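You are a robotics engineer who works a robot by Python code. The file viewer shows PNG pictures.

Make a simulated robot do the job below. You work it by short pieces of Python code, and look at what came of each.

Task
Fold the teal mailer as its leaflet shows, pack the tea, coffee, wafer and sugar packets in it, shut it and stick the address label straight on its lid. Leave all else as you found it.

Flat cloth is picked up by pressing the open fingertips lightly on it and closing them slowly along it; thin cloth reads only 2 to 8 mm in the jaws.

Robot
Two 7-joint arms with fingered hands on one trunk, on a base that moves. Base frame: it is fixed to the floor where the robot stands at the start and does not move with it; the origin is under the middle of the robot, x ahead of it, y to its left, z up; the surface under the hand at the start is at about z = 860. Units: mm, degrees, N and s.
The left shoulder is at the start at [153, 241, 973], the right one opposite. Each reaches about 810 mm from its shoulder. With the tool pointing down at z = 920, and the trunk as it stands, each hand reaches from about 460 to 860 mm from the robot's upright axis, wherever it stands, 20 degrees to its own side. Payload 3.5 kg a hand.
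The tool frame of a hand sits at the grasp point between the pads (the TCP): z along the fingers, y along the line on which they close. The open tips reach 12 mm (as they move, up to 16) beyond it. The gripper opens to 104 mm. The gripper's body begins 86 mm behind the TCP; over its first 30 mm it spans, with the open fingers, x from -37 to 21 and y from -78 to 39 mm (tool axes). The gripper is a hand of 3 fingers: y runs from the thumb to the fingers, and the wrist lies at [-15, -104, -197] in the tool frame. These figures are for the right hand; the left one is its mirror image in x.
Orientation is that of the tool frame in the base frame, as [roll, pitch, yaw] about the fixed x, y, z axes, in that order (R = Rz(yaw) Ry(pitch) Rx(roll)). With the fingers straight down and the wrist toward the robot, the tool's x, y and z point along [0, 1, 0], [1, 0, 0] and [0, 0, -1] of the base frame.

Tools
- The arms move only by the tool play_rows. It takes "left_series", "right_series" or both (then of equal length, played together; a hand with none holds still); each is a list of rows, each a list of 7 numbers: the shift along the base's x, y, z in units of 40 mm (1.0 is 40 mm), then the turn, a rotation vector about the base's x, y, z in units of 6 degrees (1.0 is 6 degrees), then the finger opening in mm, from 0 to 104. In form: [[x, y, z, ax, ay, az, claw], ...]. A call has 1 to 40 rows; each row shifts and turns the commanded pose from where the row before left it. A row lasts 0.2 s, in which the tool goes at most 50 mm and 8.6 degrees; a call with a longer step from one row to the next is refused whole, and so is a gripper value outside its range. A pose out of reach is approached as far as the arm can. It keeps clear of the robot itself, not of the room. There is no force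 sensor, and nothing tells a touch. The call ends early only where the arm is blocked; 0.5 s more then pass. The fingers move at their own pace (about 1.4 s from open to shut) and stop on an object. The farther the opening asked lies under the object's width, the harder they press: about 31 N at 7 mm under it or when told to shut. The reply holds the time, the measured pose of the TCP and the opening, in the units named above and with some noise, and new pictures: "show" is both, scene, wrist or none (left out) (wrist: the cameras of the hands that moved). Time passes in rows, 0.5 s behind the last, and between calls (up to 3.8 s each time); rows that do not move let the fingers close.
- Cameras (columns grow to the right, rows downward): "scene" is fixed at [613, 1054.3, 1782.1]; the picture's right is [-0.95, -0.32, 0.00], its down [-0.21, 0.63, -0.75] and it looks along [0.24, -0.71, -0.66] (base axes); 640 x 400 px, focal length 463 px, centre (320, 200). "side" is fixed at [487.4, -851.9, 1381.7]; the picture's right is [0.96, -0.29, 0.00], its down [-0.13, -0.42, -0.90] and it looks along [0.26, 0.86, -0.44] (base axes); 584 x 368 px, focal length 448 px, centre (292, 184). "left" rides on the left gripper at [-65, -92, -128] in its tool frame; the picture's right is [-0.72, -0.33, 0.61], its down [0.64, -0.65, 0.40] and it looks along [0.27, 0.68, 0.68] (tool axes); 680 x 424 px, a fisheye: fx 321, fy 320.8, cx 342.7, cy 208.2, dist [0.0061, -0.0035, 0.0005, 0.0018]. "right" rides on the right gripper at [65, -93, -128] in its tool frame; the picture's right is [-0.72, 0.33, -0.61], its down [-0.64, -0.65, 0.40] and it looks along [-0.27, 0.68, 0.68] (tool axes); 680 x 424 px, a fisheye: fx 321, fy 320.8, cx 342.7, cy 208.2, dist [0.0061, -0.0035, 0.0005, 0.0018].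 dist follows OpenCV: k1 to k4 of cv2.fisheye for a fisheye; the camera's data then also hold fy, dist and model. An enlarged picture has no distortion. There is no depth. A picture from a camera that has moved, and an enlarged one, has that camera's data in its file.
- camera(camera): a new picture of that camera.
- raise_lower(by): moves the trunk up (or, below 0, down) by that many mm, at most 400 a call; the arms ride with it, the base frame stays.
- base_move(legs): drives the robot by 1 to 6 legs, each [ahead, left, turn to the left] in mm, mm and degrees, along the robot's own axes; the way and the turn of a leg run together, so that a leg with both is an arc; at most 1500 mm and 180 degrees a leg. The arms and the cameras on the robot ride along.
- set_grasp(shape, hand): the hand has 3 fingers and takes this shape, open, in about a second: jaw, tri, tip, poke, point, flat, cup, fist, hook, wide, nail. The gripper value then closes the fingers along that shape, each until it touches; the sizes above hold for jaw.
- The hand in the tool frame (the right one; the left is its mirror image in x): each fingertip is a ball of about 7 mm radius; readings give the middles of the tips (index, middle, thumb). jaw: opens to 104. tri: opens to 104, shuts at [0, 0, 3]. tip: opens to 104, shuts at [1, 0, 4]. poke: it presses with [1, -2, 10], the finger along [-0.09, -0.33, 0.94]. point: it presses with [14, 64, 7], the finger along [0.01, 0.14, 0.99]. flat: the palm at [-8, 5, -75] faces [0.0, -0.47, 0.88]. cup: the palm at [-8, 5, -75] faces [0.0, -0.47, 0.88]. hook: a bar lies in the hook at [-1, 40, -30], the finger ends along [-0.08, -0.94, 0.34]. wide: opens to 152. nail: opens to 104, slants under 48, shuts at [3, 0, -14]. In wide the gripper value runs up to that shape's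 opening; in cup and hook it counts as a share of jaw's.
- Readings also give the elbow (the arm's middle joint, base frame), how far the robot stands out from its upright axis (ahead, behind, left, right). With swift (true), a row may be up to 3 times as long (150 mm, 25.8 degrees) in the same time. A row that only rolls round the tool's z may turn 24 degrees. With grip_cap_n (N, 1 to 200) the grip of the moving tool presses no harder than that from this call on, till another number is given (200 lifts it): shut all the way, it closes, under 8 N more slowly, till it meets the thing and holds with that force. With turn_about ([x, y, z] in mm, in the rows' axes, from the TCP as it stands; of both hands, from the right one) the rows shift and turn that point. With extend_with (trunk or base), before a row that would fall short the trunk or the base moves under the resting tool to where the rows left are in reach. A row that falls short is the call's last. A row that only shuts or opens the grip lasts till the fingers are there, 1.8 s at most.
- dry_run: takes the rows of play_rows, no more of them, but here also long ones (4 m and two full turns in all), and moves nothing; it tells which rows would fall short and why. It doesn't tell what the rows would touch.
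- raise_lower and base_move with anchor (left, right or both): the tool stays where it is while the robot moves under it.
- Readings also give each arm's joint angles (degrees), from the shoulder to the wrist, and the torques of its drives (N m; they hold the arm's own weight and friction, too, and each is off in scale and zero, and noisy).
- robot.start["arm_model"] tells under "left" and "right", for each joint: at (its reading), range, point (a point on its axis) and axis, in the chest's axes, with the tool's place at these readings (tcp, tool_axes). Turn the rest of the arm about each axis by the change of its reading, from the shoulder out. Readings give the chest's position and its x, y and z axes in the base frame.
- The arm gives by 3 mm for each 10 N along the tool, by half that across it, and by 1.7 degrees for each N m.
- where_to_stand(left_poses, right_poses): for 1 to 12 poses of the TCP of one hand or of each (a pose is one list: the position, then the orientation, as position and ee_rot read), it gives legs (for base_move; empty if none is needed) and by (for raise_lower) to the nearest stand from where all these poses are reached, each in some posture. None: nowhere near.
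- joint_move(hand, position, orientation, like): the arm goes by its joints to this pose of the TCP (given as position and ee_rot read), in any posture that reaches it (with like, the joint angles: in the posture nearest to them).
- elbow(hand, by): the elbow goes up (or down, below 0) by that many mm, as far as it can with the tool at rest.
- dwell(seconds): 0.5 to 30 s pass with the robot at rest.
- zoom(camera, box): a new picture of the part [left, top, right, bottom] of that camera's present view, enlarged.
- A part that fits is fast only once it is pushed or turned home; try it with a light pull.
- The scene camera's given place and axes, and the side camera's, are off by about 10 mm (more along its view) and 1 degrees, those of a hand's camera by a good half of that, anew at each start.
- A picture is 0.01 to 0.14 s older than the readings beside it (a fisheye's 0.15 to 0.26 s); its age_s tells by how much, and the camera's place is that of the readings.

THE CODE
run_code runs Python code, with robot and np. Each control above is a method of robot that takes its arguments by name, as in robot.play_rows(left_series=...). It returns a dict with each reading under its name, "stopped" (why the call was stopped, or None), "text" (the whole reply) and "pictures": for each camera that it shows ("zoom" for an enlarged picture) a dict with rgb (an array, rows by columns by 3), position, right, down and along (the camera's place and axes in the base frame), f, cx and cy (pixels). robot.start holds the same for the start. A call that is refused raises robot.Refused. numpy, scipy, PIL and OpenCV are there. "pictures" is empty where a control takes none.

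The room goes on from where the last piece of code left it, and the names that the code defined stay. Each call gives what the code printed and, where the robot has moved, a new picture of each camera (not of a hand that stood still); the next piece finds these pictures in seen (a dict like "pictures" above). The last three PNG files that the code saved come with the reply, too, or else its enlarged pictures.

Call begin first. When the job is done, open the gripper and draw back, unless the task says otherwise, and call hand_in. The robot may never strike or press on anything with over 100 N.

Request:
begin()

```text
The code runs in /workdir/runs/start0.
time: 0.0
left_position: [531.8, 106.8, 1236.1]
left_ee_rot: [-180.0, 0.0, 90.0]
left_finger_gap: 103.7
left_shape: jaw
left_fingertips: [[-6.7, 58.7, 3.7], [11.0, 58.2, 4.7], [0.5, -59.5, 2.2]]
left_joint angles: [163.5, 10.7, -71.9, 50.7, 88.4, -115.2, 42.0]
left_joint torques: [10.65, 0.93, 3.23, -0.61, -0.26, 0.46, -0.02]
left_elbow: [332.4, 269.1, 1217.1]
right_position: [453.6, -306.3, 1108.2]
right_ee_rot: [180.0, 0.0, 89.9]
right_finger_gap: 103.4
right_shape: jaw
right_fingertips: [[6.0, 58.6, 2.9], [-10.5, 59.3, 4.0], [0.4, -59.2, 1.2]]
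right_joint angles: [152.7, 60.6, -66.4, 106.4, 100.2, -115.2, 48.5]
right_joint torques: [6.22, -4.2, 3.17, -2.01, -0.17, 0.38, 0.08]
right_elbow: [271.6, -490.7, 1094.5]
trunk travel left (down, up): [-75.0, 679.0]
robot x, y, heading: [0.8, 0.9, 0.1]
stands out: [607.0, 240.0, 345.0, 562.0]
chest position: [134.2, -0.6, 980.6]
chest axes: [[0.9282, 0.0, -0.3722], [0.0, 1.0, 0.0], [0.3722, 0.0, 0.9282]]
at 0 s; pictures: scene, right, left, side
```

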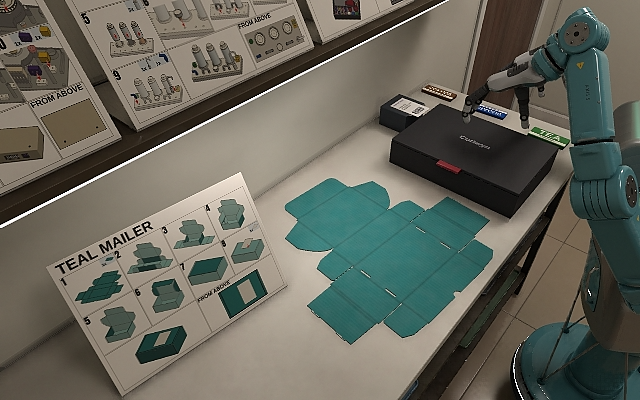

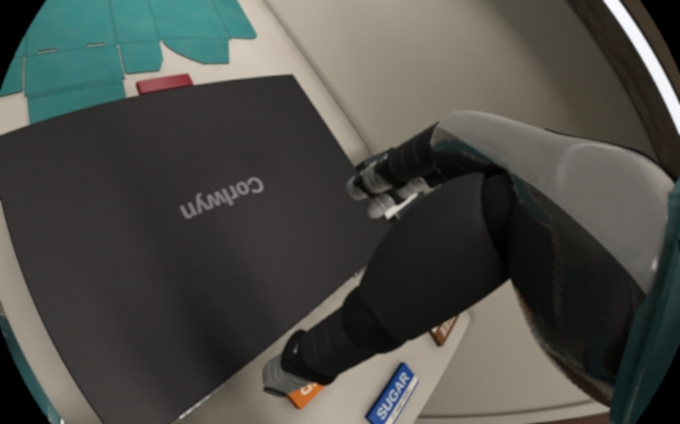

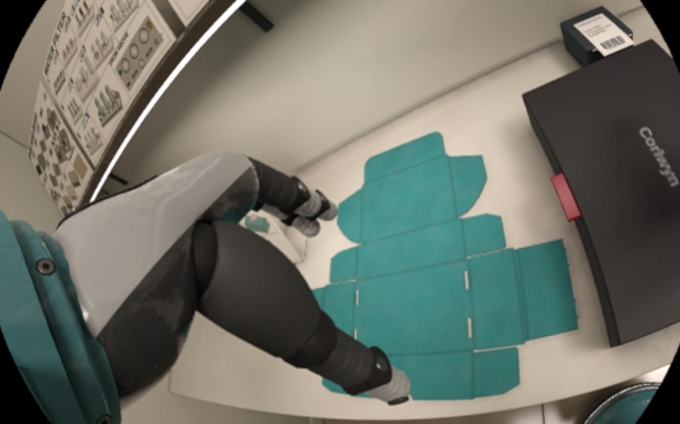

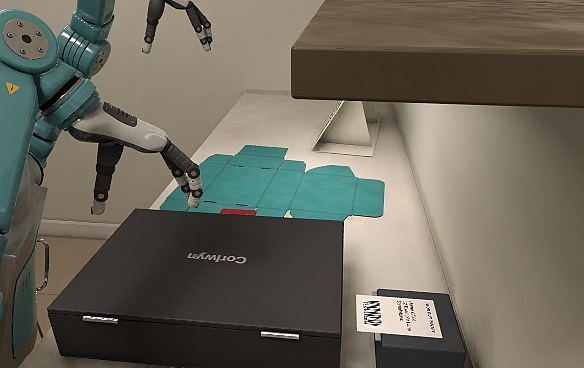

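```python
import time
from PIL import Image
def sv(p,name,scale=1):
    im=Image.fromarray(p['rgb'] if isinstance(p,dict) else p)
    if scale!=1: im=im.resize((int(im.width*scale),int(im.height*scale)),Image.LANCZOS)
    im.save(name)
r=robot.zoom(camera='scene',box=[40,165,300,400]); sv(r['pictures']['zoom'],'a.png')
print(r['text'])
print({k:(v if k!='rgb' else v.shape) for k,v in r['pictures']['zoom'].items()})
r=robot.zoom(camera='scene',box=[50,215,170,310]); sv(r['pictures']['zoom'],'b.png')
r=robot.zoom(camera='scene',box=[150,185,270,280]); sv(r['pictures']['zoom'],'c.png')
print(robot.start.keys())
print(robot.start['arm_model'])
```

```text
1.70 times; it has an f, cx and cy of its own
{'position': array([ 613. , 1054.3, 1782.1]), 'right': array([-0.9472, -0.3207,  0.    ]), 'down': array([-0.2129,  0.6288, -0.7479]), 'along': array([ 0.2398, -0.7084, -0.6638]), 'f': 788.0, 'cx': 544.7, 'cy': 59.6, 'age_s': 0.035, 'rgb': (400, 640, 3)}
dict_keys(['stopped', 'text', 'time', 'left_position', 'left_ee_rot', 'left_finger_gap', 'left_shape', 'left_fingertips', 'left_joint angles', 'left_joint torques', 'left_elbow', 'right_position', 'right_ee_rot', 'right_finger_gap', 'right_shape', 'right_fingertips', 'right_joint angles', 'right_joint torques', 'right_elbow', 'trunk travel left (down, up)', 'robot x, y, heading', 'stands out', 'chest position', 'chest axes', 'pictures', 'arm_model'])
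{'left': {'at': [163.52, 10.71, -71.91, 50.73, 88.36, -115.17, 41.99], 'range': [[-66.0, 170.0], [-23.0, 147.0], [-147.0, 147.0], [2.0, 144.0], [-164.0, 164.0], [-115.0, 115.0], [-172.0, 172.0]], 'point': [[20.0, 173.5, 0.0], [20.0, 240.5, 0.0], [45.2, 257.3, 85.3], [97.0, 269.7, 291.6], [106.3, 236.9, 378.7], [103.4, 122.3, 529.4], [150.5, 122.4, 500.9]], 'axis': [[0.0, -1.0, 0.0], [-0.9589, 0.0, 0.2837], [-0.2788, -0.1859, -0.9422], [0.9279, -0.3051, -0.2144], [0.0152, 0.6054, -0.7958], [-0.3459, -0.7436, -0.5723], [-0.8556, -0.0005, 0.5177]], 'slides': [False, False, False, False, False, False, False], 'tcp': [273.7, 107.3, 385.1], 'tool_axes': [[-0.0006, 1.0, -0.0001], [0.9283, 0.0006, 0.3717], [0.3717, 0.0001, -0.9283]]}, 'right': {'at': [152.74, 60.55, -66.43, 106.44, 100.19, -115.17, 48.54], 'range': [[-66.0, 170.0], [-23.0, 147.0], [-147.0, 147.0], [2.0, 144.0], [-164.0, 164.0], [-115.0, 115.0], [-172.0, 172.0]], 'point': [[20.0, -173.5, 0.0], [20.0, -240.5, 0.0], [40.4, -319.3, 39.5], [88.2, -490.2, 157.5], [89.7, -450.1, 242.0], [79.5, -321.6, 380.7], [126.5, -321.6, 352.2]], 'axis': [[0.0, -1.0, 0.0], [0.8889, 0.0, -0.458], [0.2252, -0.8708, 0.4371], [-0.9743, -0.1966, 0.1103], [-0.054, 0.6786, 0.7325], [0.3878, -0.6617, 0.6417], [0.8558, -0.0001, -0.5173]], 'slides': [False, False, False, False, False, False, False], 'tcp': [249.8, -306.5, 236.5], 'tool_axes': [[-0.0002, 1.0, -0.0006], [0.9282, 0.0004, 0.3721], [0.3721, -0.0005, -0.9282]]}}
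at 0 s; pictures: a.png, b.png, c.png
```

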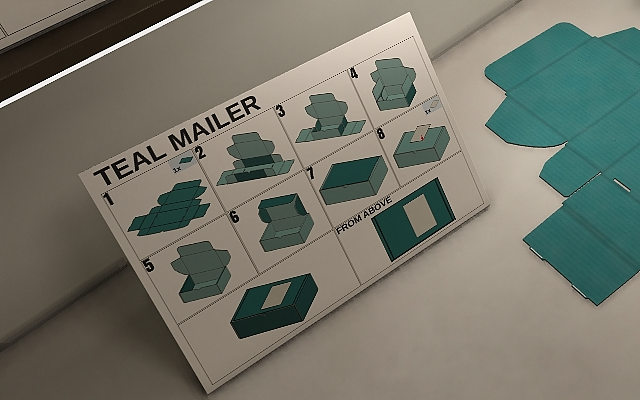

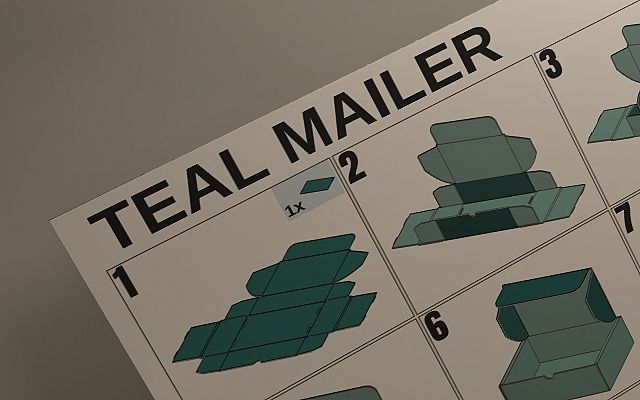

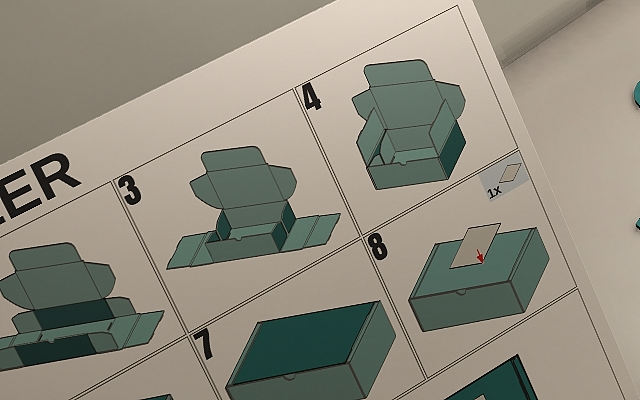

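```python
import cv2
def Z(cam,box):
    return robot.zoom(camera=cam,box=box)['pictures']['zoom']
def toscene(p,px):  # zoom px -> ray
    return p['right']*(px[0]-p['cx'])/p['f']+p['down']*(px[1]-p['cy'])/p['f']+p['along']
z=Z('scene',[40,165,300,400])
S0=robot.start['pictures']['scene']
def z2s(z,px,S=S0):
    return np.array([(px[0]-z['cx'])/z['f']*S['f']+S['cx'],(px[1]-z['cy'])/z['f']*S['f']+S['cy']])
corn=[z2s(z,p) for p in [(79,173),(410,12),(491,208),(208,394)]]
print(corn)
W,H=2100,1500
Hm=cv2.getPerspectiveTransform(np.float32(corn),np.float32([[0,0],[W,0],[W,H],[0,H]]))
acc=np.zeros((H,W,3));cnt=np.zeros((H,W,1))
for x0 in (40,120,200):
  for y0 in (165,215,265,315):
    zz=Z('scene',[x0,y0,x0+104,y0+65])
    k=S0['f']/zz['f']
    A=np.array([[k,0,S0['cx']-k*zz['cx']],[0,k,S0['cy']-k*zz['cy']],[0,0,1]])
    w=cv2.warpPerspective(zz['rgb'],Hm@A,(W,H),flags=cv2.INTER_CUBIC)
    m=cv2.warpPerspective(np.pad(np.ones((394,634),np.float32),3),Hm@A,(W,H),flags=cv2.INTER_NEAREST)[...,None]
    acc+=w*m;cnt+=m
leaf=np.clip(acc/np.maximum(cnt,1)*1.6,0,255).astype(np.uint8)
sv(leaf[150:1000,0:1100],'a.png');sv(leaf[150:1000,1000:2100],'b.png');sv(leaf[950:1500],'c.png',0.7)
```

```text
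[array([ 46.43079949, 266.61530457]), array([240.87229695, 172.0380203 ]), array([288.45465736, 287.17558376]), array([122.21011421, 396.43878173])]
at 0 s; pictures: a.png, b.png, c.png
```

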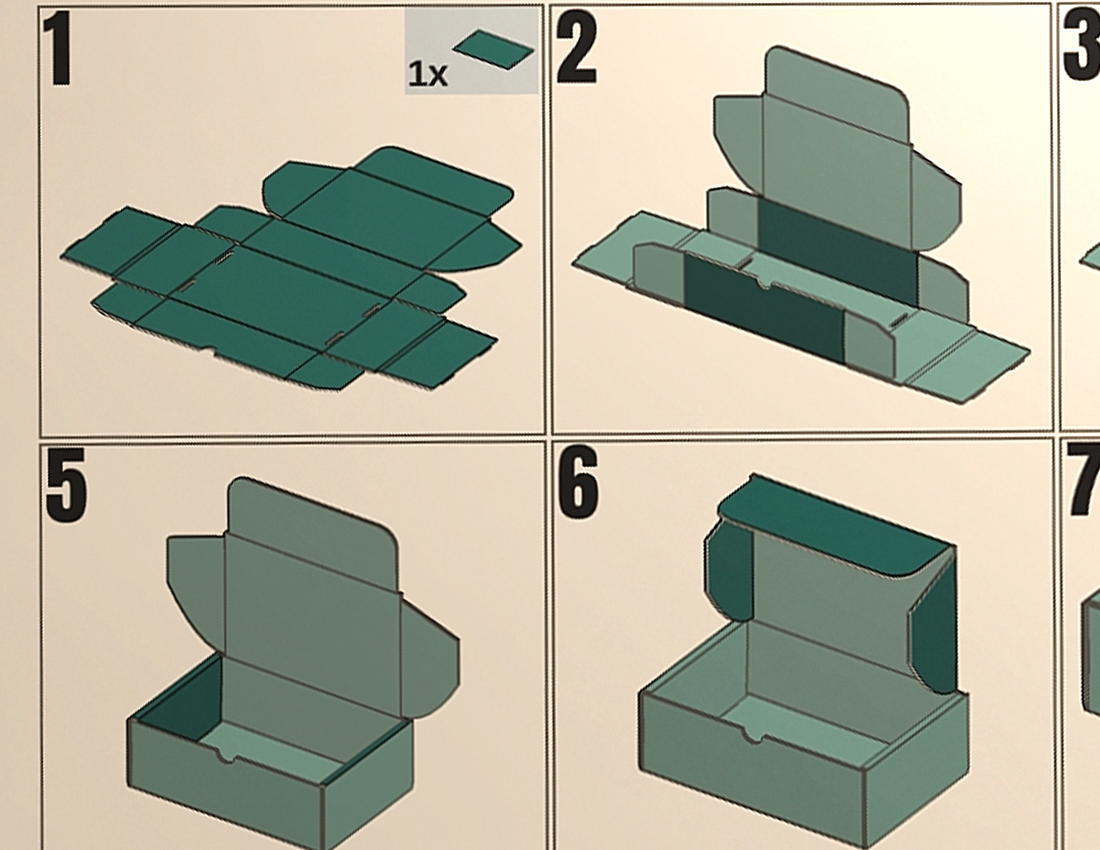

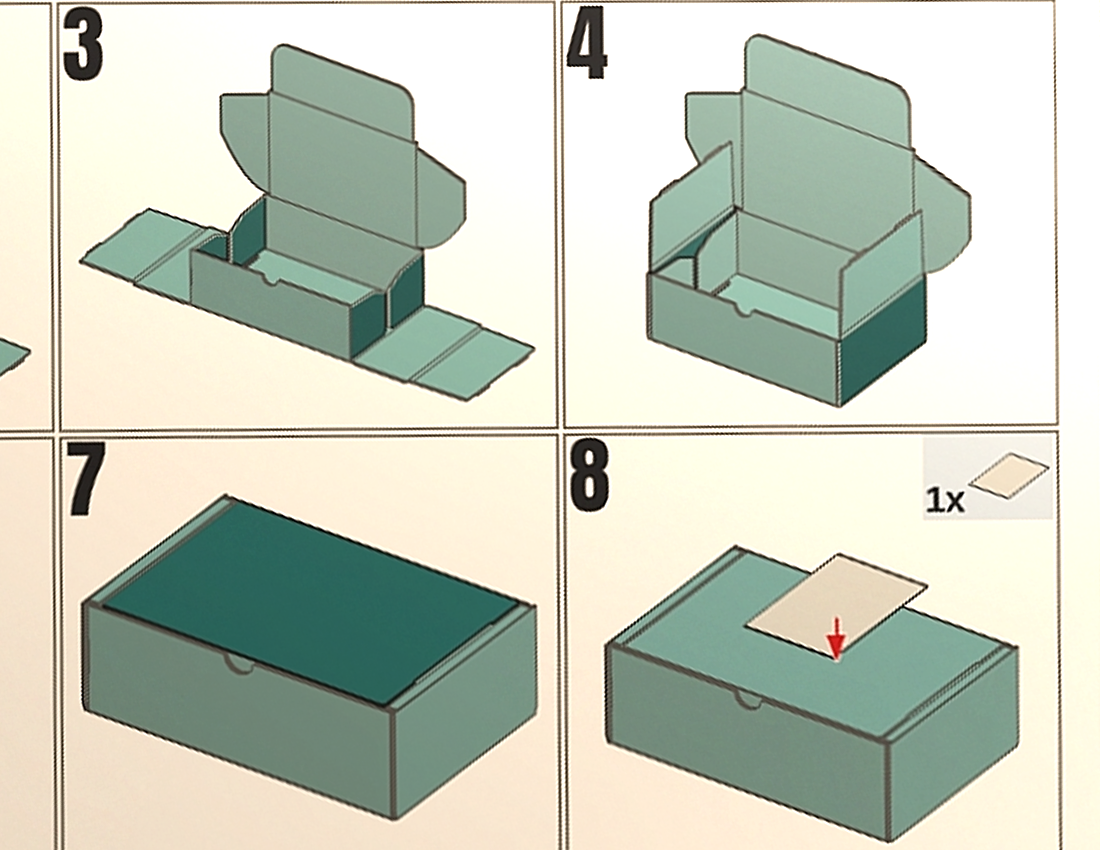

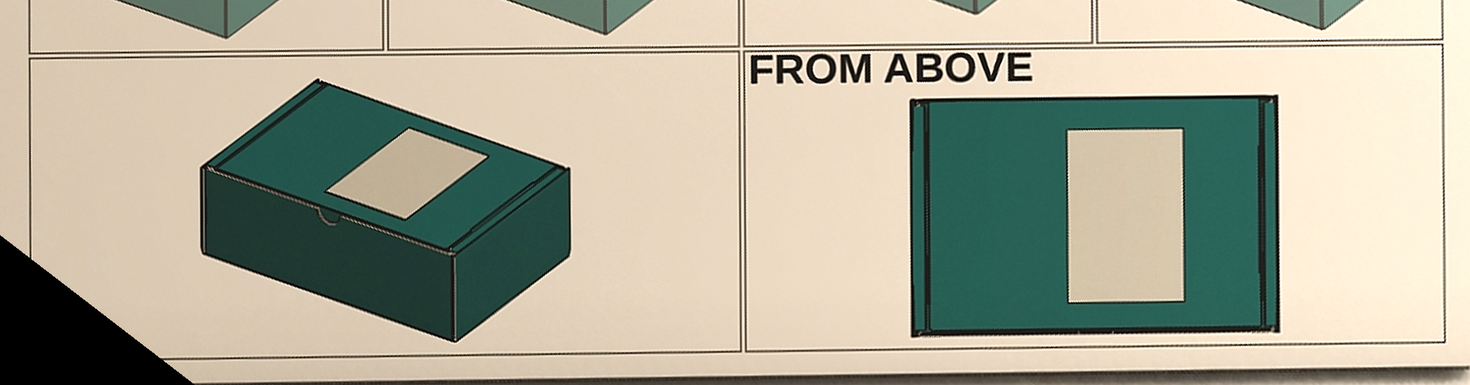

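```python
def proj(p,P):
    P=np.asarray(P,float); d=P-np.asarray(p['position'])
    x=d@np.asarray(p['right']);y=d@np.asarray(p['down']);z=d@np.asarray(p['along'])
    if 'dist' in p and p.get('dist') is not None:
        r=np.hypot(x,y);th=np.arctan2(r,z);k=p['dist']
        td=th*(1+k[0]*th**2+k[1]*th**4+k[2]*th**6+k[3]*th**8)
        s=td/np.maximum(r,1e-9)
        return np.stack([p['f']*x*s+p['cx'],p.get('fy',p['f'])*y*s+p['cy']],-1)
    z=np.where(z>1,z,1e-3)
    return np.stack([p['f']*x/z+p['cx'],p['f']*y/z+p['cy']],-1)
def ray(p,px):
    u=(px[0]-p['cx'])/p['f'];v=(px[1]-p['cy'])/p.get('fy',p['f'])
    if 'dist' in p and p.get('dist') is not None:
        td=np.hypot(u,v);k=p['dist'];th=td
        for _ in range(10): th=td/(1+k[0]*th**2+k[1]*th**4+k[2]*th**6+k[3]*th**8)
        s=np.sin(th)/max(td,1e-9); d=np.array([u*s,v*s,np.cos(th)])
    else: d=np.array([u,v,1.])
    w=d[0]*np.asarray(p['right'])+d[1]*np.asarray(p['down'])+d[2]*np.asarray(p['along'])
    return w/np.linalg.norm(w)
def hit(p,px,z):
    d=ray(p,px);o=np.asarray(p['position']);return o+d*(z-o[2])/d[2]
def tri(obs):
    A=np.zeros((3,3));b=np.zeros(3)
    for p,px in obs:
        d=ray(p,px);M=np.eye(3)-np.outer(d,d);A+=M;b+=M@np.asarray(p['position'])
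    X=np.linalg.solve(A,b)
    return X,[float(np.linalg.norm(np.cross(ray(p,px),X-np.asarray(p['position'])))) for p,px in obs]
def ortho(ps,xr,yr,z,s=2,grid=50,gain=1.0):
    if isinstance(ps,dict): ps=[ps]
    xs=np.arange(xr[1],xr[0],-1/s);ys=np.arange(yr[1],yr[0],-1/s)
    X,Y=np.meshgrid(xs,ys,indexing='ij');P=np.stack([X,Y,np.full_like(X,z)],-1)
    acc=np.zeros(X.shape+(3,));cnt=np.zeros(X.shape+(1,))
    for p in ps:
        uv=proj(p,P).astype(np.float32);h,w=p['rgb'].shape[:2]
        m=((uv[...,0]>1)&(uv[...,0]<w-2)&(uv[...,1]>1)&(uv[...,1]<h-2))[...,None]
        acc+=cv2.remap(p['rgb'],uv[...,0]-.5*0,uv[...,1]-.5*0,cv2.INTER_CUBIC)*m;cnt+=m
    im=np.clip(acc/np.maximum(cnt,1)*gain,0,255).astype(np.uint8).copy()
    if grid:
        ov=im.copy()
        for x in range(int(np.ceil(xr[0]/grid))*grid,int(xr[1])+1,grid):
            r=int(round((xr[1]-x)*s));cv2.line(ov,(0,r),(im.shape[1],r),(255,255,0),1)
        for y in range(int(np.ceil(yr[0]/grid))*grid,int(yr[1])+1,grid):
            c=int(round((yr[1]-y)*s));cv2.line(ov,(c,0),(c,im.shape[0]),(255,255,0),1)
        im=cv2.addWeighted(im,.7,ov,.3,0)
        for x in range(int(np.ceil(xr[0]/grid))*grid,int(xr[1])+1,grid):
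            r=int(round((xr[1]-x)*s));cv2.putText(im,str(x),(2,r-2),0,.45,(255,0,0),1)
        for y in range(int(np.ceil(yr[0]/grid))*grid,int(yr[1])+1,grid):
            c=int(round((yr[1]-y)*s));cv2.putText(im,str(y),(c+2,12),0,.45,(255,0,0),1)
    return im
P0=robot.start['pictures']
print({k:v for k,v in P0['left'].items() if k!='rgb'})
zs=[Z('scene',[x,y,x+160,y+100]) for x in (270,420) for y in (70,160,250)]
sv(ortho(zs,(280,950),(-800,500),860,s=1.2,gain=1.3),'a.png')
sv(ortho(P0['left'],(280,950),(-800,500),860,s=1.2),'b.png')
sv(Z('scene',[370,60,590,180]),'c.png',1.5)
```

```text
{'position': array([ 439.9,   42.1, 1364.2]), 'right': array([-0.3257, -0.7191, -0.6138]), 'down': array([-0.6535,  0.6405, -0.4035]), 'along': array([ 0.6833,  0.2697, -0.6786]), 'f': 321.0, 'cx': 342.7, 'cy': 208.2, 'fy': 320.8, 'dist': array([ 0.0061, -0.0035,  0.0005,  0.0018]), 'model': 'fisheye', 'age_s': 0.22}
at 0 s; pictures: a.png, b.png, c.png
```

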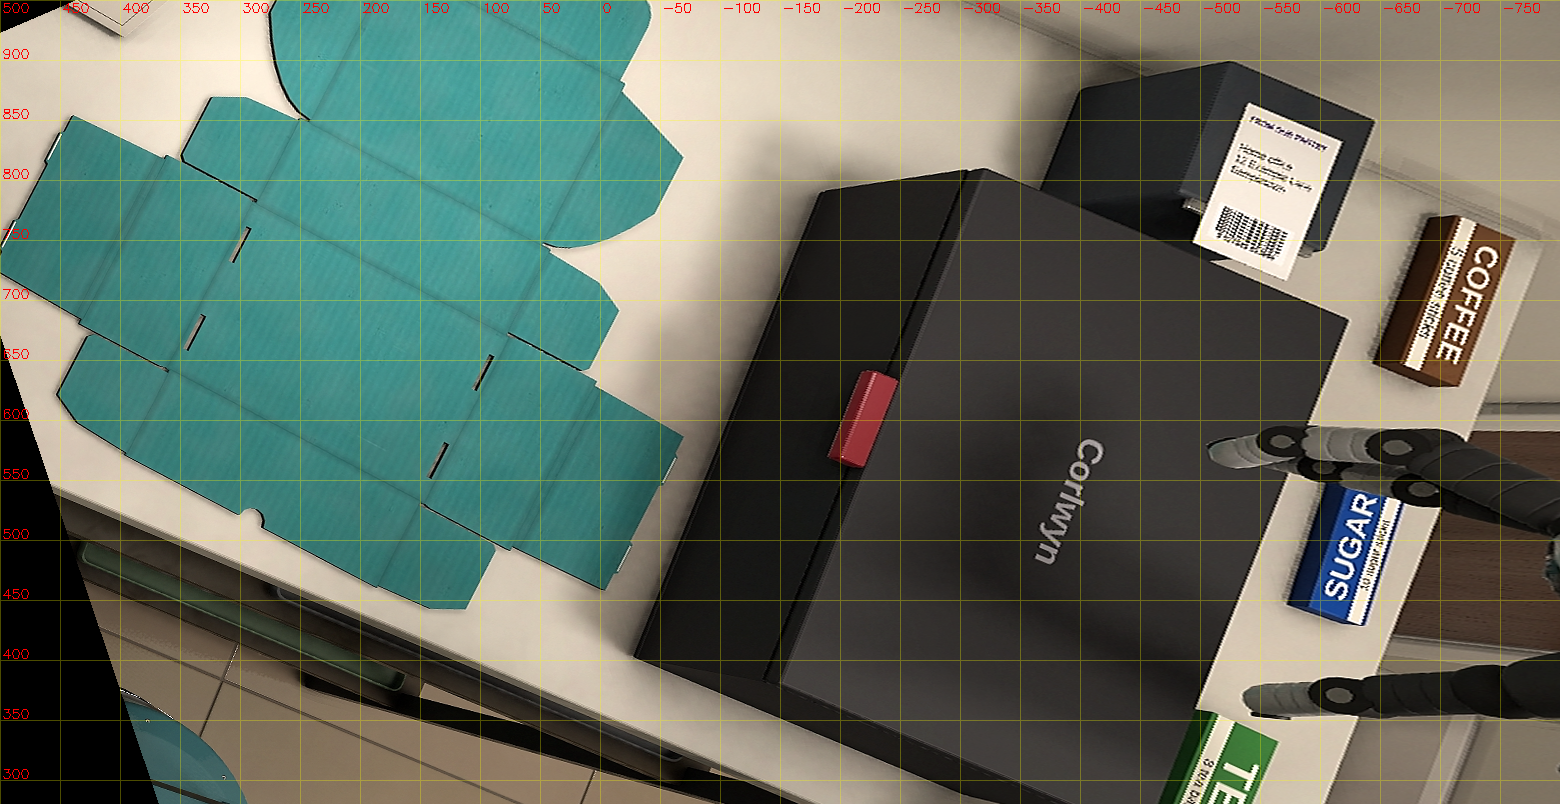

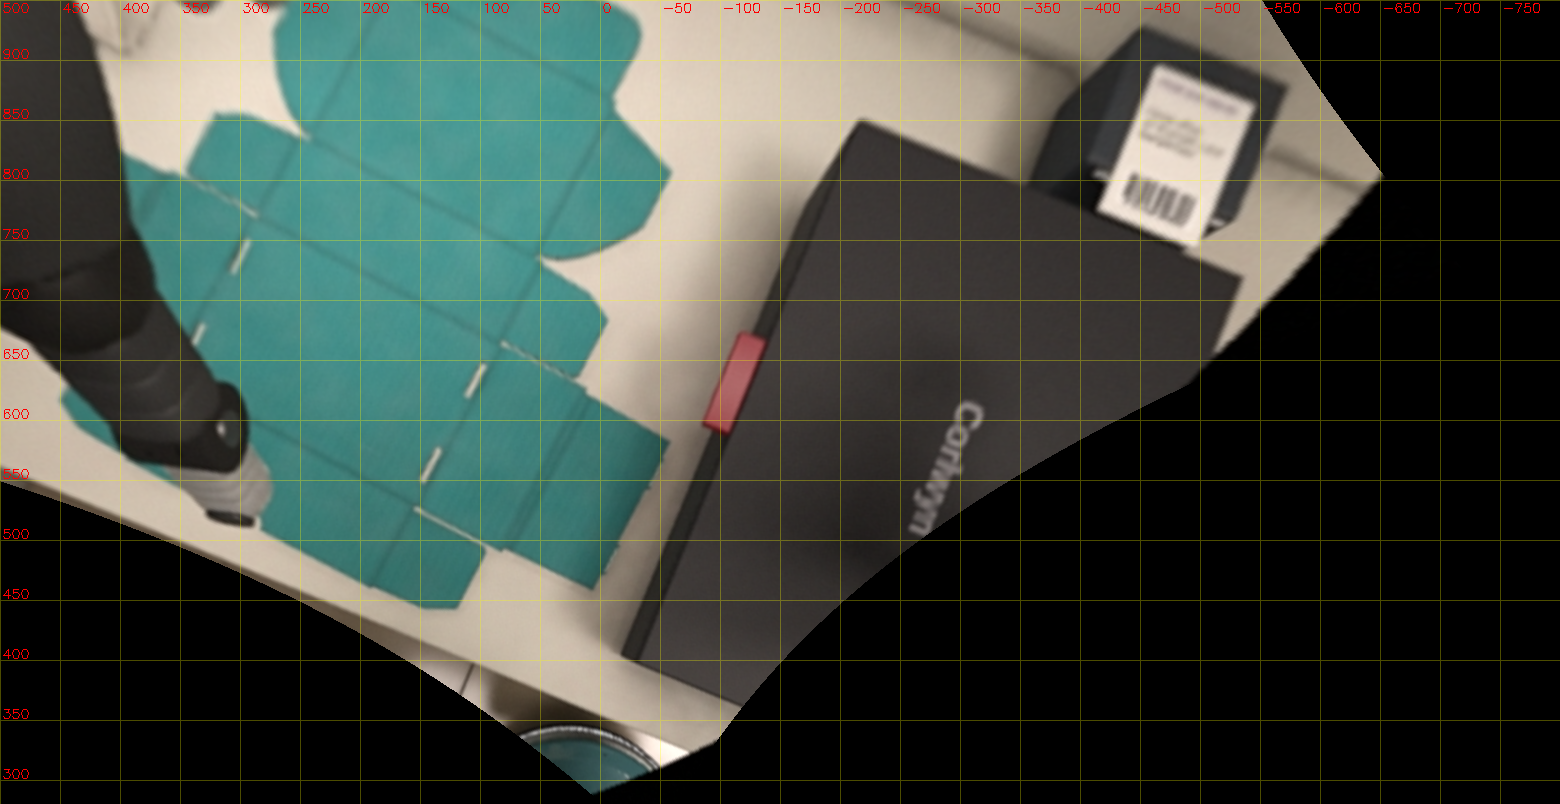

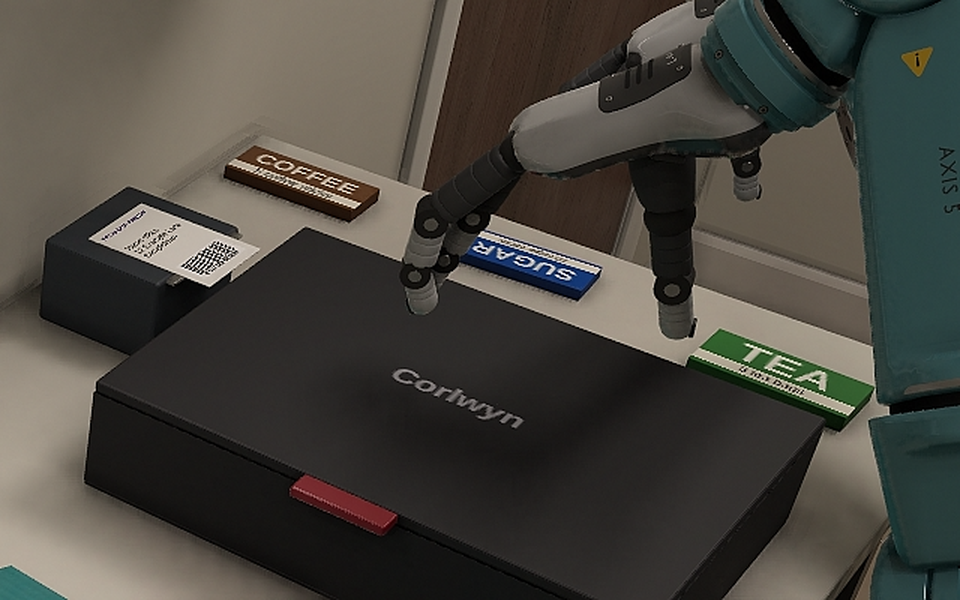

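```python
sv(Z('right',[230,280,500,424]),'a.png',1.5)
sv(Z('side',[330,260,490,368]),'b.png',1.5)
sv(ortho(P0['right'],(100,950),(-800,100),860,s=1.2),'c.png')
```

```text
at 0 s; pictures: a.png, b.png, c.png
```

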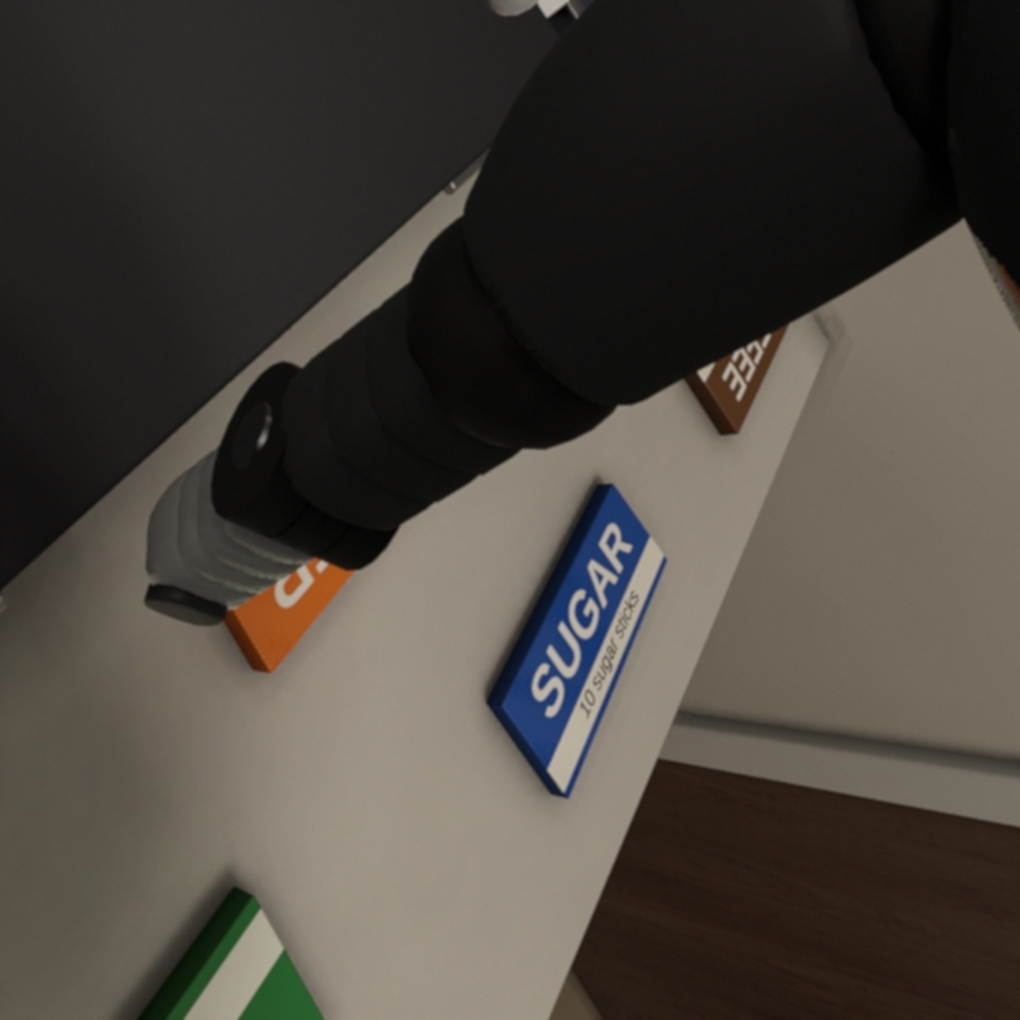

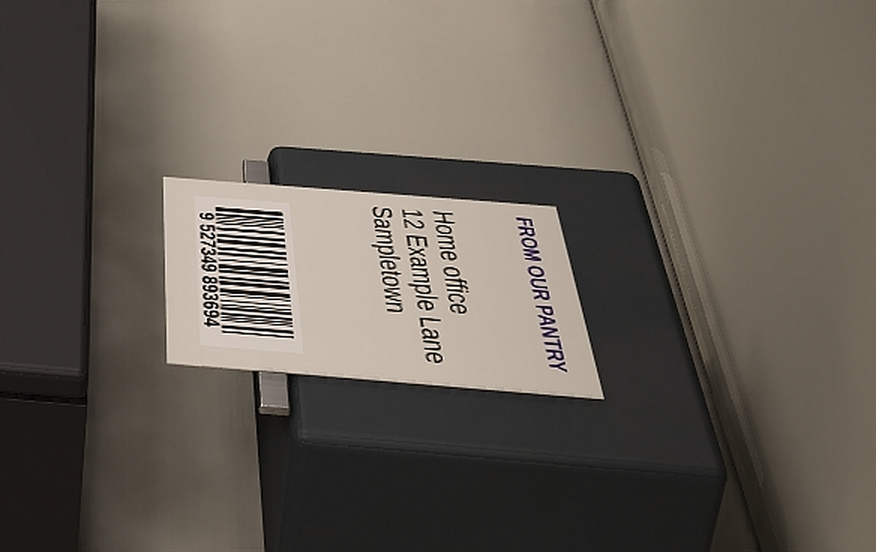

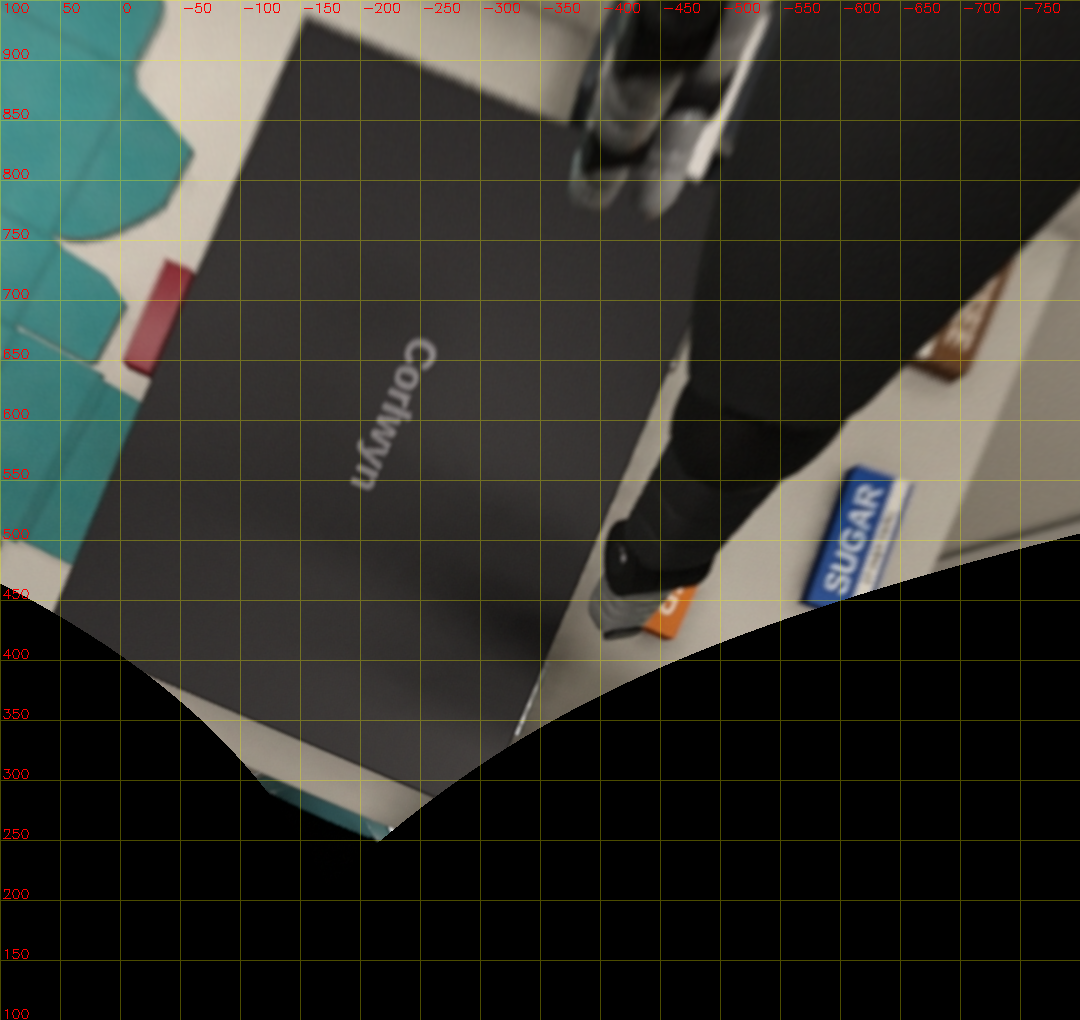

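```python
sv(Z('side',[150,130,290,220]),'a.png',2)
sv(Z('side',[260,130,400,225]),'b.png',2)
sv(Z('scene',[275,165,505,350]),'c.png',2)
```

```text
at 0 s; pictures: a.png, b.png, c.png
```

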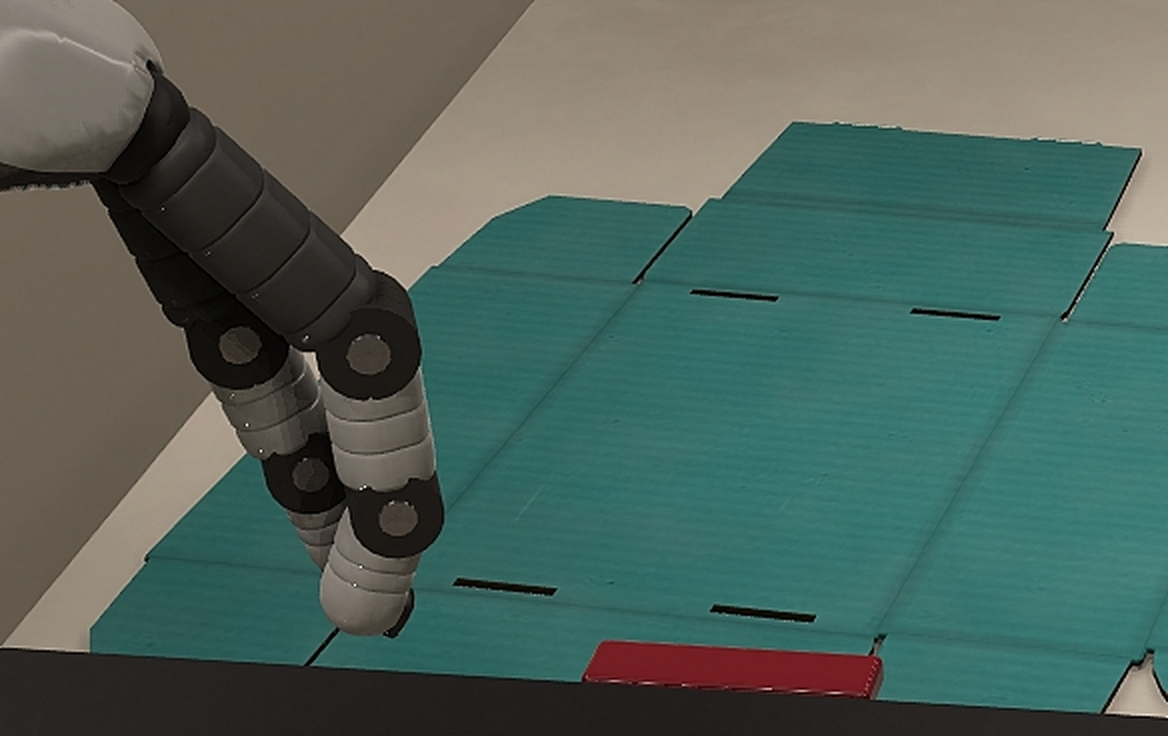

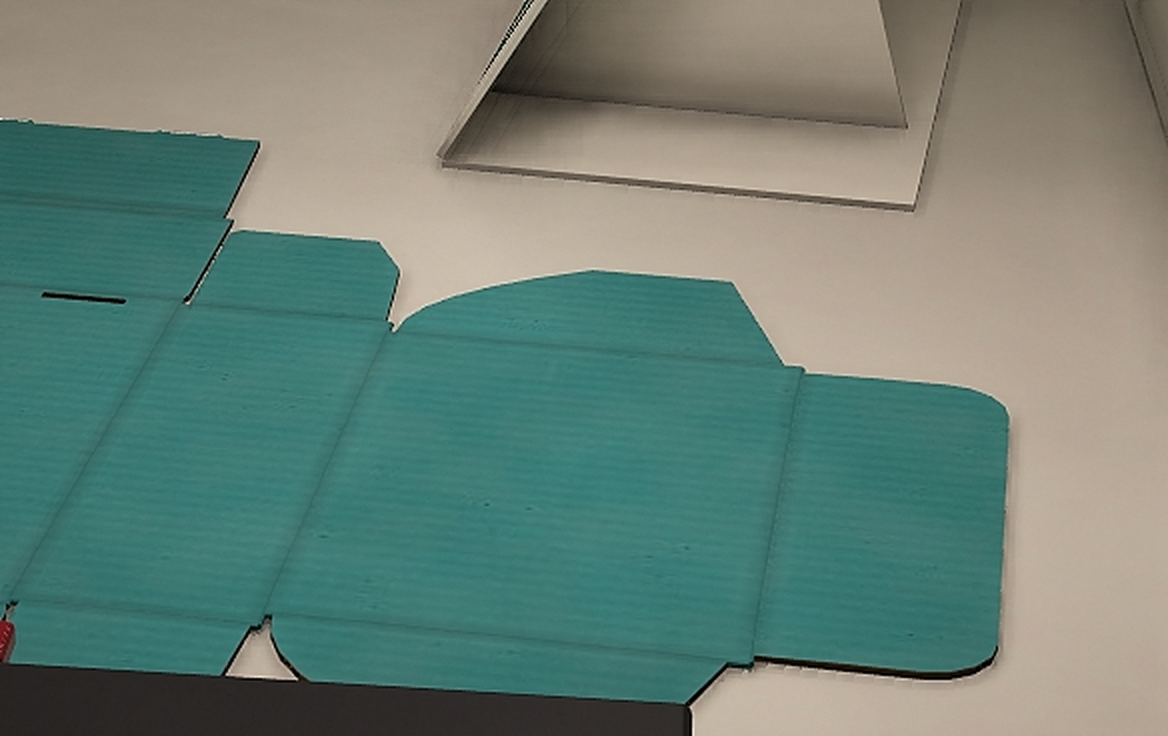

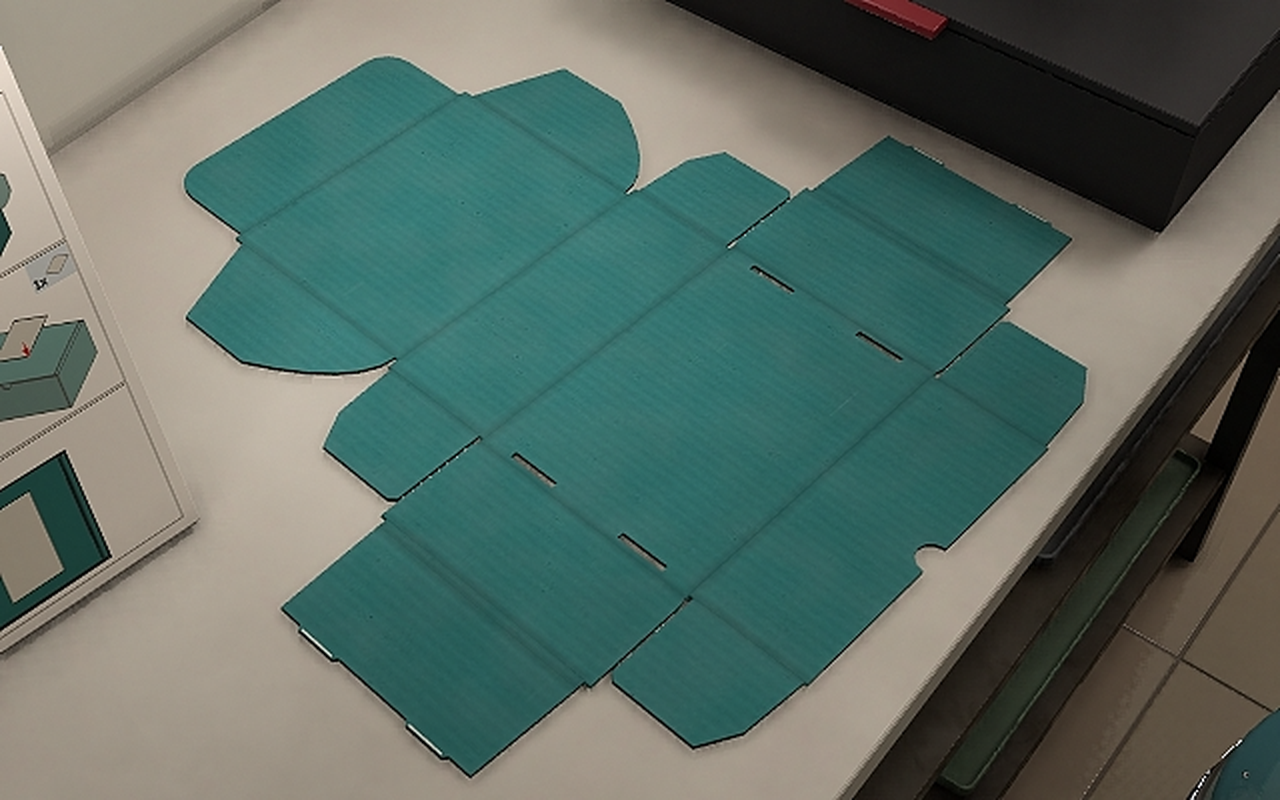

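```python
def plane(p,a,b):
    n=np.cross(ray(p,a),ray(p,b));n/=np.linalg.norm(n);return n,n@p['position']
n1,d1=plane(P0['left'],(238,3),(93,199));n2,d2=plane(P0['scene'],(0,226),(445,2))
dr=np.cross(n1,n2);dr/=np.linalg.norm(dr)
for y in (500,200,0,-300):
    print('strip',np.linalg.solve([n1,n2,[0,1,0]],[d1,d2,y]).round(0))
print(dr)
# shelf front edge in the side picture
for px in [(291,48),(292,97),(325,0)]:
    for z in (1250,1280,1310): print(px,z,hit(P0['side'],px,z).round(0))
print('case corner', tri([(P0['scene'],(392,137)),(P0['left'],(524,95)),(P0['side'],(343,220)),(P0['right'],(292,74))]))
print('leaflet foot',hit(P0['scene'],(288,287),860),hit(P0['scene'],(122,396),860),hit(P0['side'],(312,151),860),hit(P0['side'],(373,157),860))
print('table back',hit(P0['scene'],(265,190),860),hit(P0['scene'],(0,370),860),hit(P0['side'],(440,260),860))
print('table left end',hit(P0['side'],(245,91),860))
np.set_printoptions(precision=1,suppress=True,linewidth=160)
import inspect
print([a for a in dir(robot) if not a.startswith('_')])
```

```text
strip [1081.  500. 1321.]
strip [ 954.  200. 1321.]
strip [ 869.    0. 1322.]
strip [ 741. -300. 1323.]
[-0.39105939 -0.92036169  0.00262831]
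(291, 48) 1250 [ 719.  -83. 1250.]
(291, 48) 1280 [ 666. -258. 1280.]
(291, 48) 1310 [ 614. -433. 1310.]
(292, 97) 1250 [ 628. -388. 1250.]
(292, 97) 1280 [ 596. -494. 1280.]
(292, 97) 1310 [ 564. -600. 1310.]
(325, 0) 1250 [1180.  971. 1250.]
(325, 0) 1280 [1022.  555. 1280.]
(325, 0) 1310 [ 864.  140. 1310.]
case corner (array([ 788.07297866, -179.78309701,  950.45240767]), [8.705896639697684, 13.013346807897902, 5.072728056327001, 6.31401833677795])
leaflet foot [917.09293464 403.10400018 860.        ] [1134.77665531  767.47802113  860.        ] [922.23432194 366.73259058 860.        ] [1081.844969    268.07459105  860.        ]
table back [1121.20602119   80.60738363  860.        ] [1415.16859102  802.98530917  860.        ] [ 975.1609239  -244.50613414  860.        ]
table left end [ 869.57202287 1144.66313244  860.        ]
['Refused', 'start']
at 0 s; pictures: none, as the robot has not moved
```

```python
from scipy.spatial.transform import Rotation as Rot
LAST={}
def upd(r):
    for k,v in r.items():
        if k not in('pictures',): LAST[k]=v
    return r
r=upd(robot.base_move(legs=[[-30,0,-23],[-50,460,0]]))
print(r['text'])
```

```text
time: 4.2
left_position: [631.0, 339.7, 1236.6]
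left_ee_rot: [179.9, 0.1, 67.8]
left_finger_gap: 103.7
left_shape: jaw
left_fingertips: [[-6.7, 58.7, 3.7], [11.0, 58.2, 4.7], [0.5, -59.5, 2.2]]
left_joint angles: [163.5, 10.7, -71.9, 50.7, 88.4, -115.2, 42.0]
left_joint torques: [10.7, 1.16, 3.07, -0.49, -0.25, 0.49, 0.02]
left_elbow: [508.6, 564.3, 1214.1]
right_position: [403.0, -15.1, 1108.1]
right_ee_rot: [179.9, -0.1, 67.8]
right_finger_gap: 103.4
right_shape: jaw
right_fingertips: [[6.0, 58.6, 2.9], [-10.5, 59.3, 4.0], [0.4, -59.2, 1.2]]
right_joint angles: [152.7, 60.6, -66.4, 106.4, 100.2, -115.2, 48.5]
right_joint torques: [5.75, -4.36, 3.05, -2.01, -0.17, 0.4, 0.07]
right_elbow: [165.7, -116.2, 1095.0]
trunk travel left (down, up): [-75.0, 679.0]
robot x, y, heading: [98.4, 437.3, -22.1]
stands out: [607.0, 240.0, 345.0, 562.0]
chest position: [222.3, 390.3, 980.3]
chest axes: [[0.8593, -0.3511, -0.3721], [0.3781, 0.9258, -0.0003], [0.3446, -0.1405, 0.9282]]
at 4 s; pictures: scene, right, left, side
```

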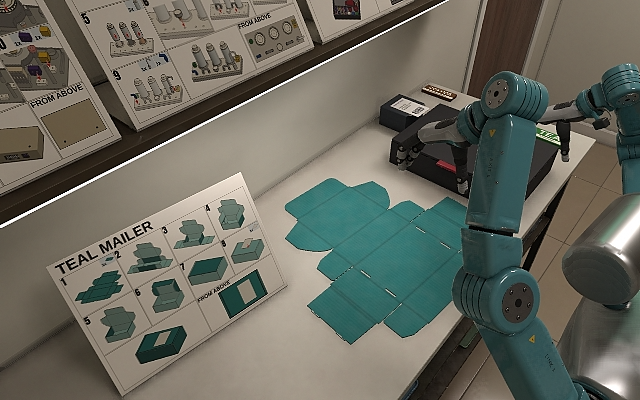

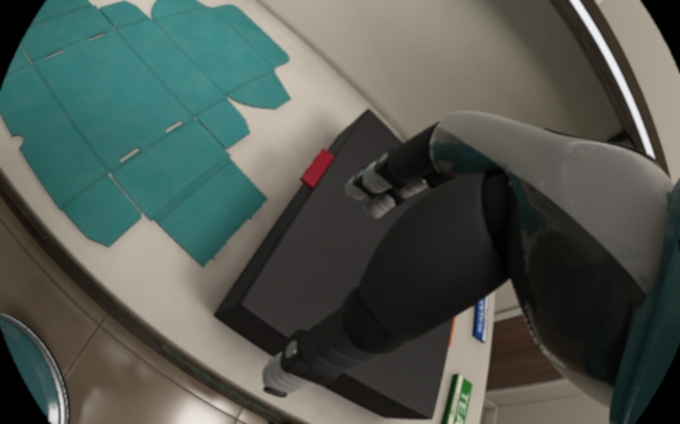

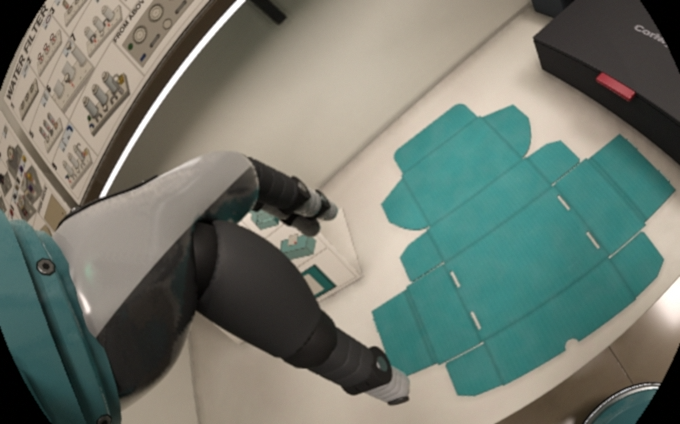

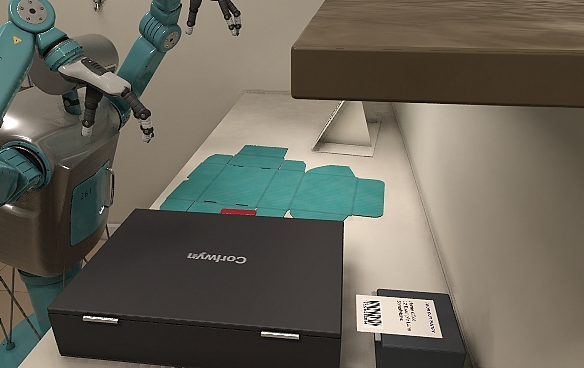

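```python
P1=dict(seen)
r=upd(robot.raise_lower(by=150,anchor='both'))
print(r['text'])
r=upd(robot.raise_lower(by=150,anchor='both'))
print(r['text'])
```

```text
time: 7.2
left_position: [630.8, 339.9, 1236.2]
left_ee_rot: [179.9, 0.1, 67.8]
left_finger_gap: 103.7
left_shape: jaw
left_fingertips: [[-6.7, 58.7, 3.7], [11.0, 58.2, 4.7], [0.5, -59.5, 2.2]]
left_joint angles: [135.7, 24.5, -77.4, 83.4, 86.2, -101.1, 58.3]
left_joint torques: [13.24, 0.48, 5.31, -1.32, -0.34, 0.26, 0.04]
left_elbow: [526.9, 633.4, 1291.6]
right_position: [403.1, -15.1, 1107.8]
right_ee_rot: [179.9, -0.1, 67.8]
right_finger_gap: 103.4
right_shape: jaw
right_fingertips: [[6.0, 58.6, 2.9], [-10.5, 59.3, 4.0], [0.4, -59.2, 1.2]]
right_joint angles: [127.1, 72.4, -79.6, 123.6, 87.0, -91.6, 50.8]
right_joint torques: [6.92, -3.74, 4.58, -1.83, -0.14, 0.35, 0.04]
right_elbow: [82.3, -115.3, 1182.4]
trunk travel left (down, up): [-225.0, 529.0]
robot x, y, heading: [98.6, 437.7, -22.1]
stands out: [607.0, 240.0, 411.0, 586.0]
chest position: [164.9, 414.1, 1128.7]
chest axes: [[0.9074, -0.3707, -0.1978], [0.3782, 0.9257, 0.0], [0.1831, -0.0748, 0.9802]]
time: 9.9
left_position: [630.5, 337.7, 1236.1]
left_ee_rot: [-180.0, 0.1, 67.8]
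left_finger_gap: 103.7
left_shape: jaw
left_fingertips: [[-6.7, 58.7, 3.7], [11.0, 58.2, 4.7], [0.5, -59.5, 2.2]]
left_joint angles: [115.0, 30.2, -87.8, 97.2, 75.2, -85.8, 67.4]
left_joint torques: [13.64, 0.05, 6.33, -0.88, -0.48, 0.28, 0.01]
left_elbow: [519.9, 665.3, 1374.0]
right_position: [403.6, -13.6, 1106.3]
right_ee_rot: [-180.0, -0.1, 67.8]
right_finger_gap: 103.4
right_shape: jaw
right_fingertips: [[6.0, 58.6, 2.9], [-10.5, 59.3, 4.0], [0.4, -59.2, 1.2]]
right_joint angles: [105.4, 74.2, -97.0, 126.2, 64.2, -69.2, 57.2]
right_joint torques: [7.3, -0.71, 5.23, 0.39, -0.2, 0.41, 0.12]
right_elbow: [45.8, -101.3, 1295.0]
trunk travel left (down, up): [-375.0, 379.0]
robot x, y, heading: [98.6, 437.7, -22.1]
stands out: [608.0, 240.0, 429.0, 589.0]
chest position: [124.2, 430.1, 1277.7]
chest axes: [[0.923, -0.3771, -0.0764], [0.3782, 0.9257, 0.0], [0.0707, -0.0289, 0.9971]]
at 10 s; pictures: scene, side
```

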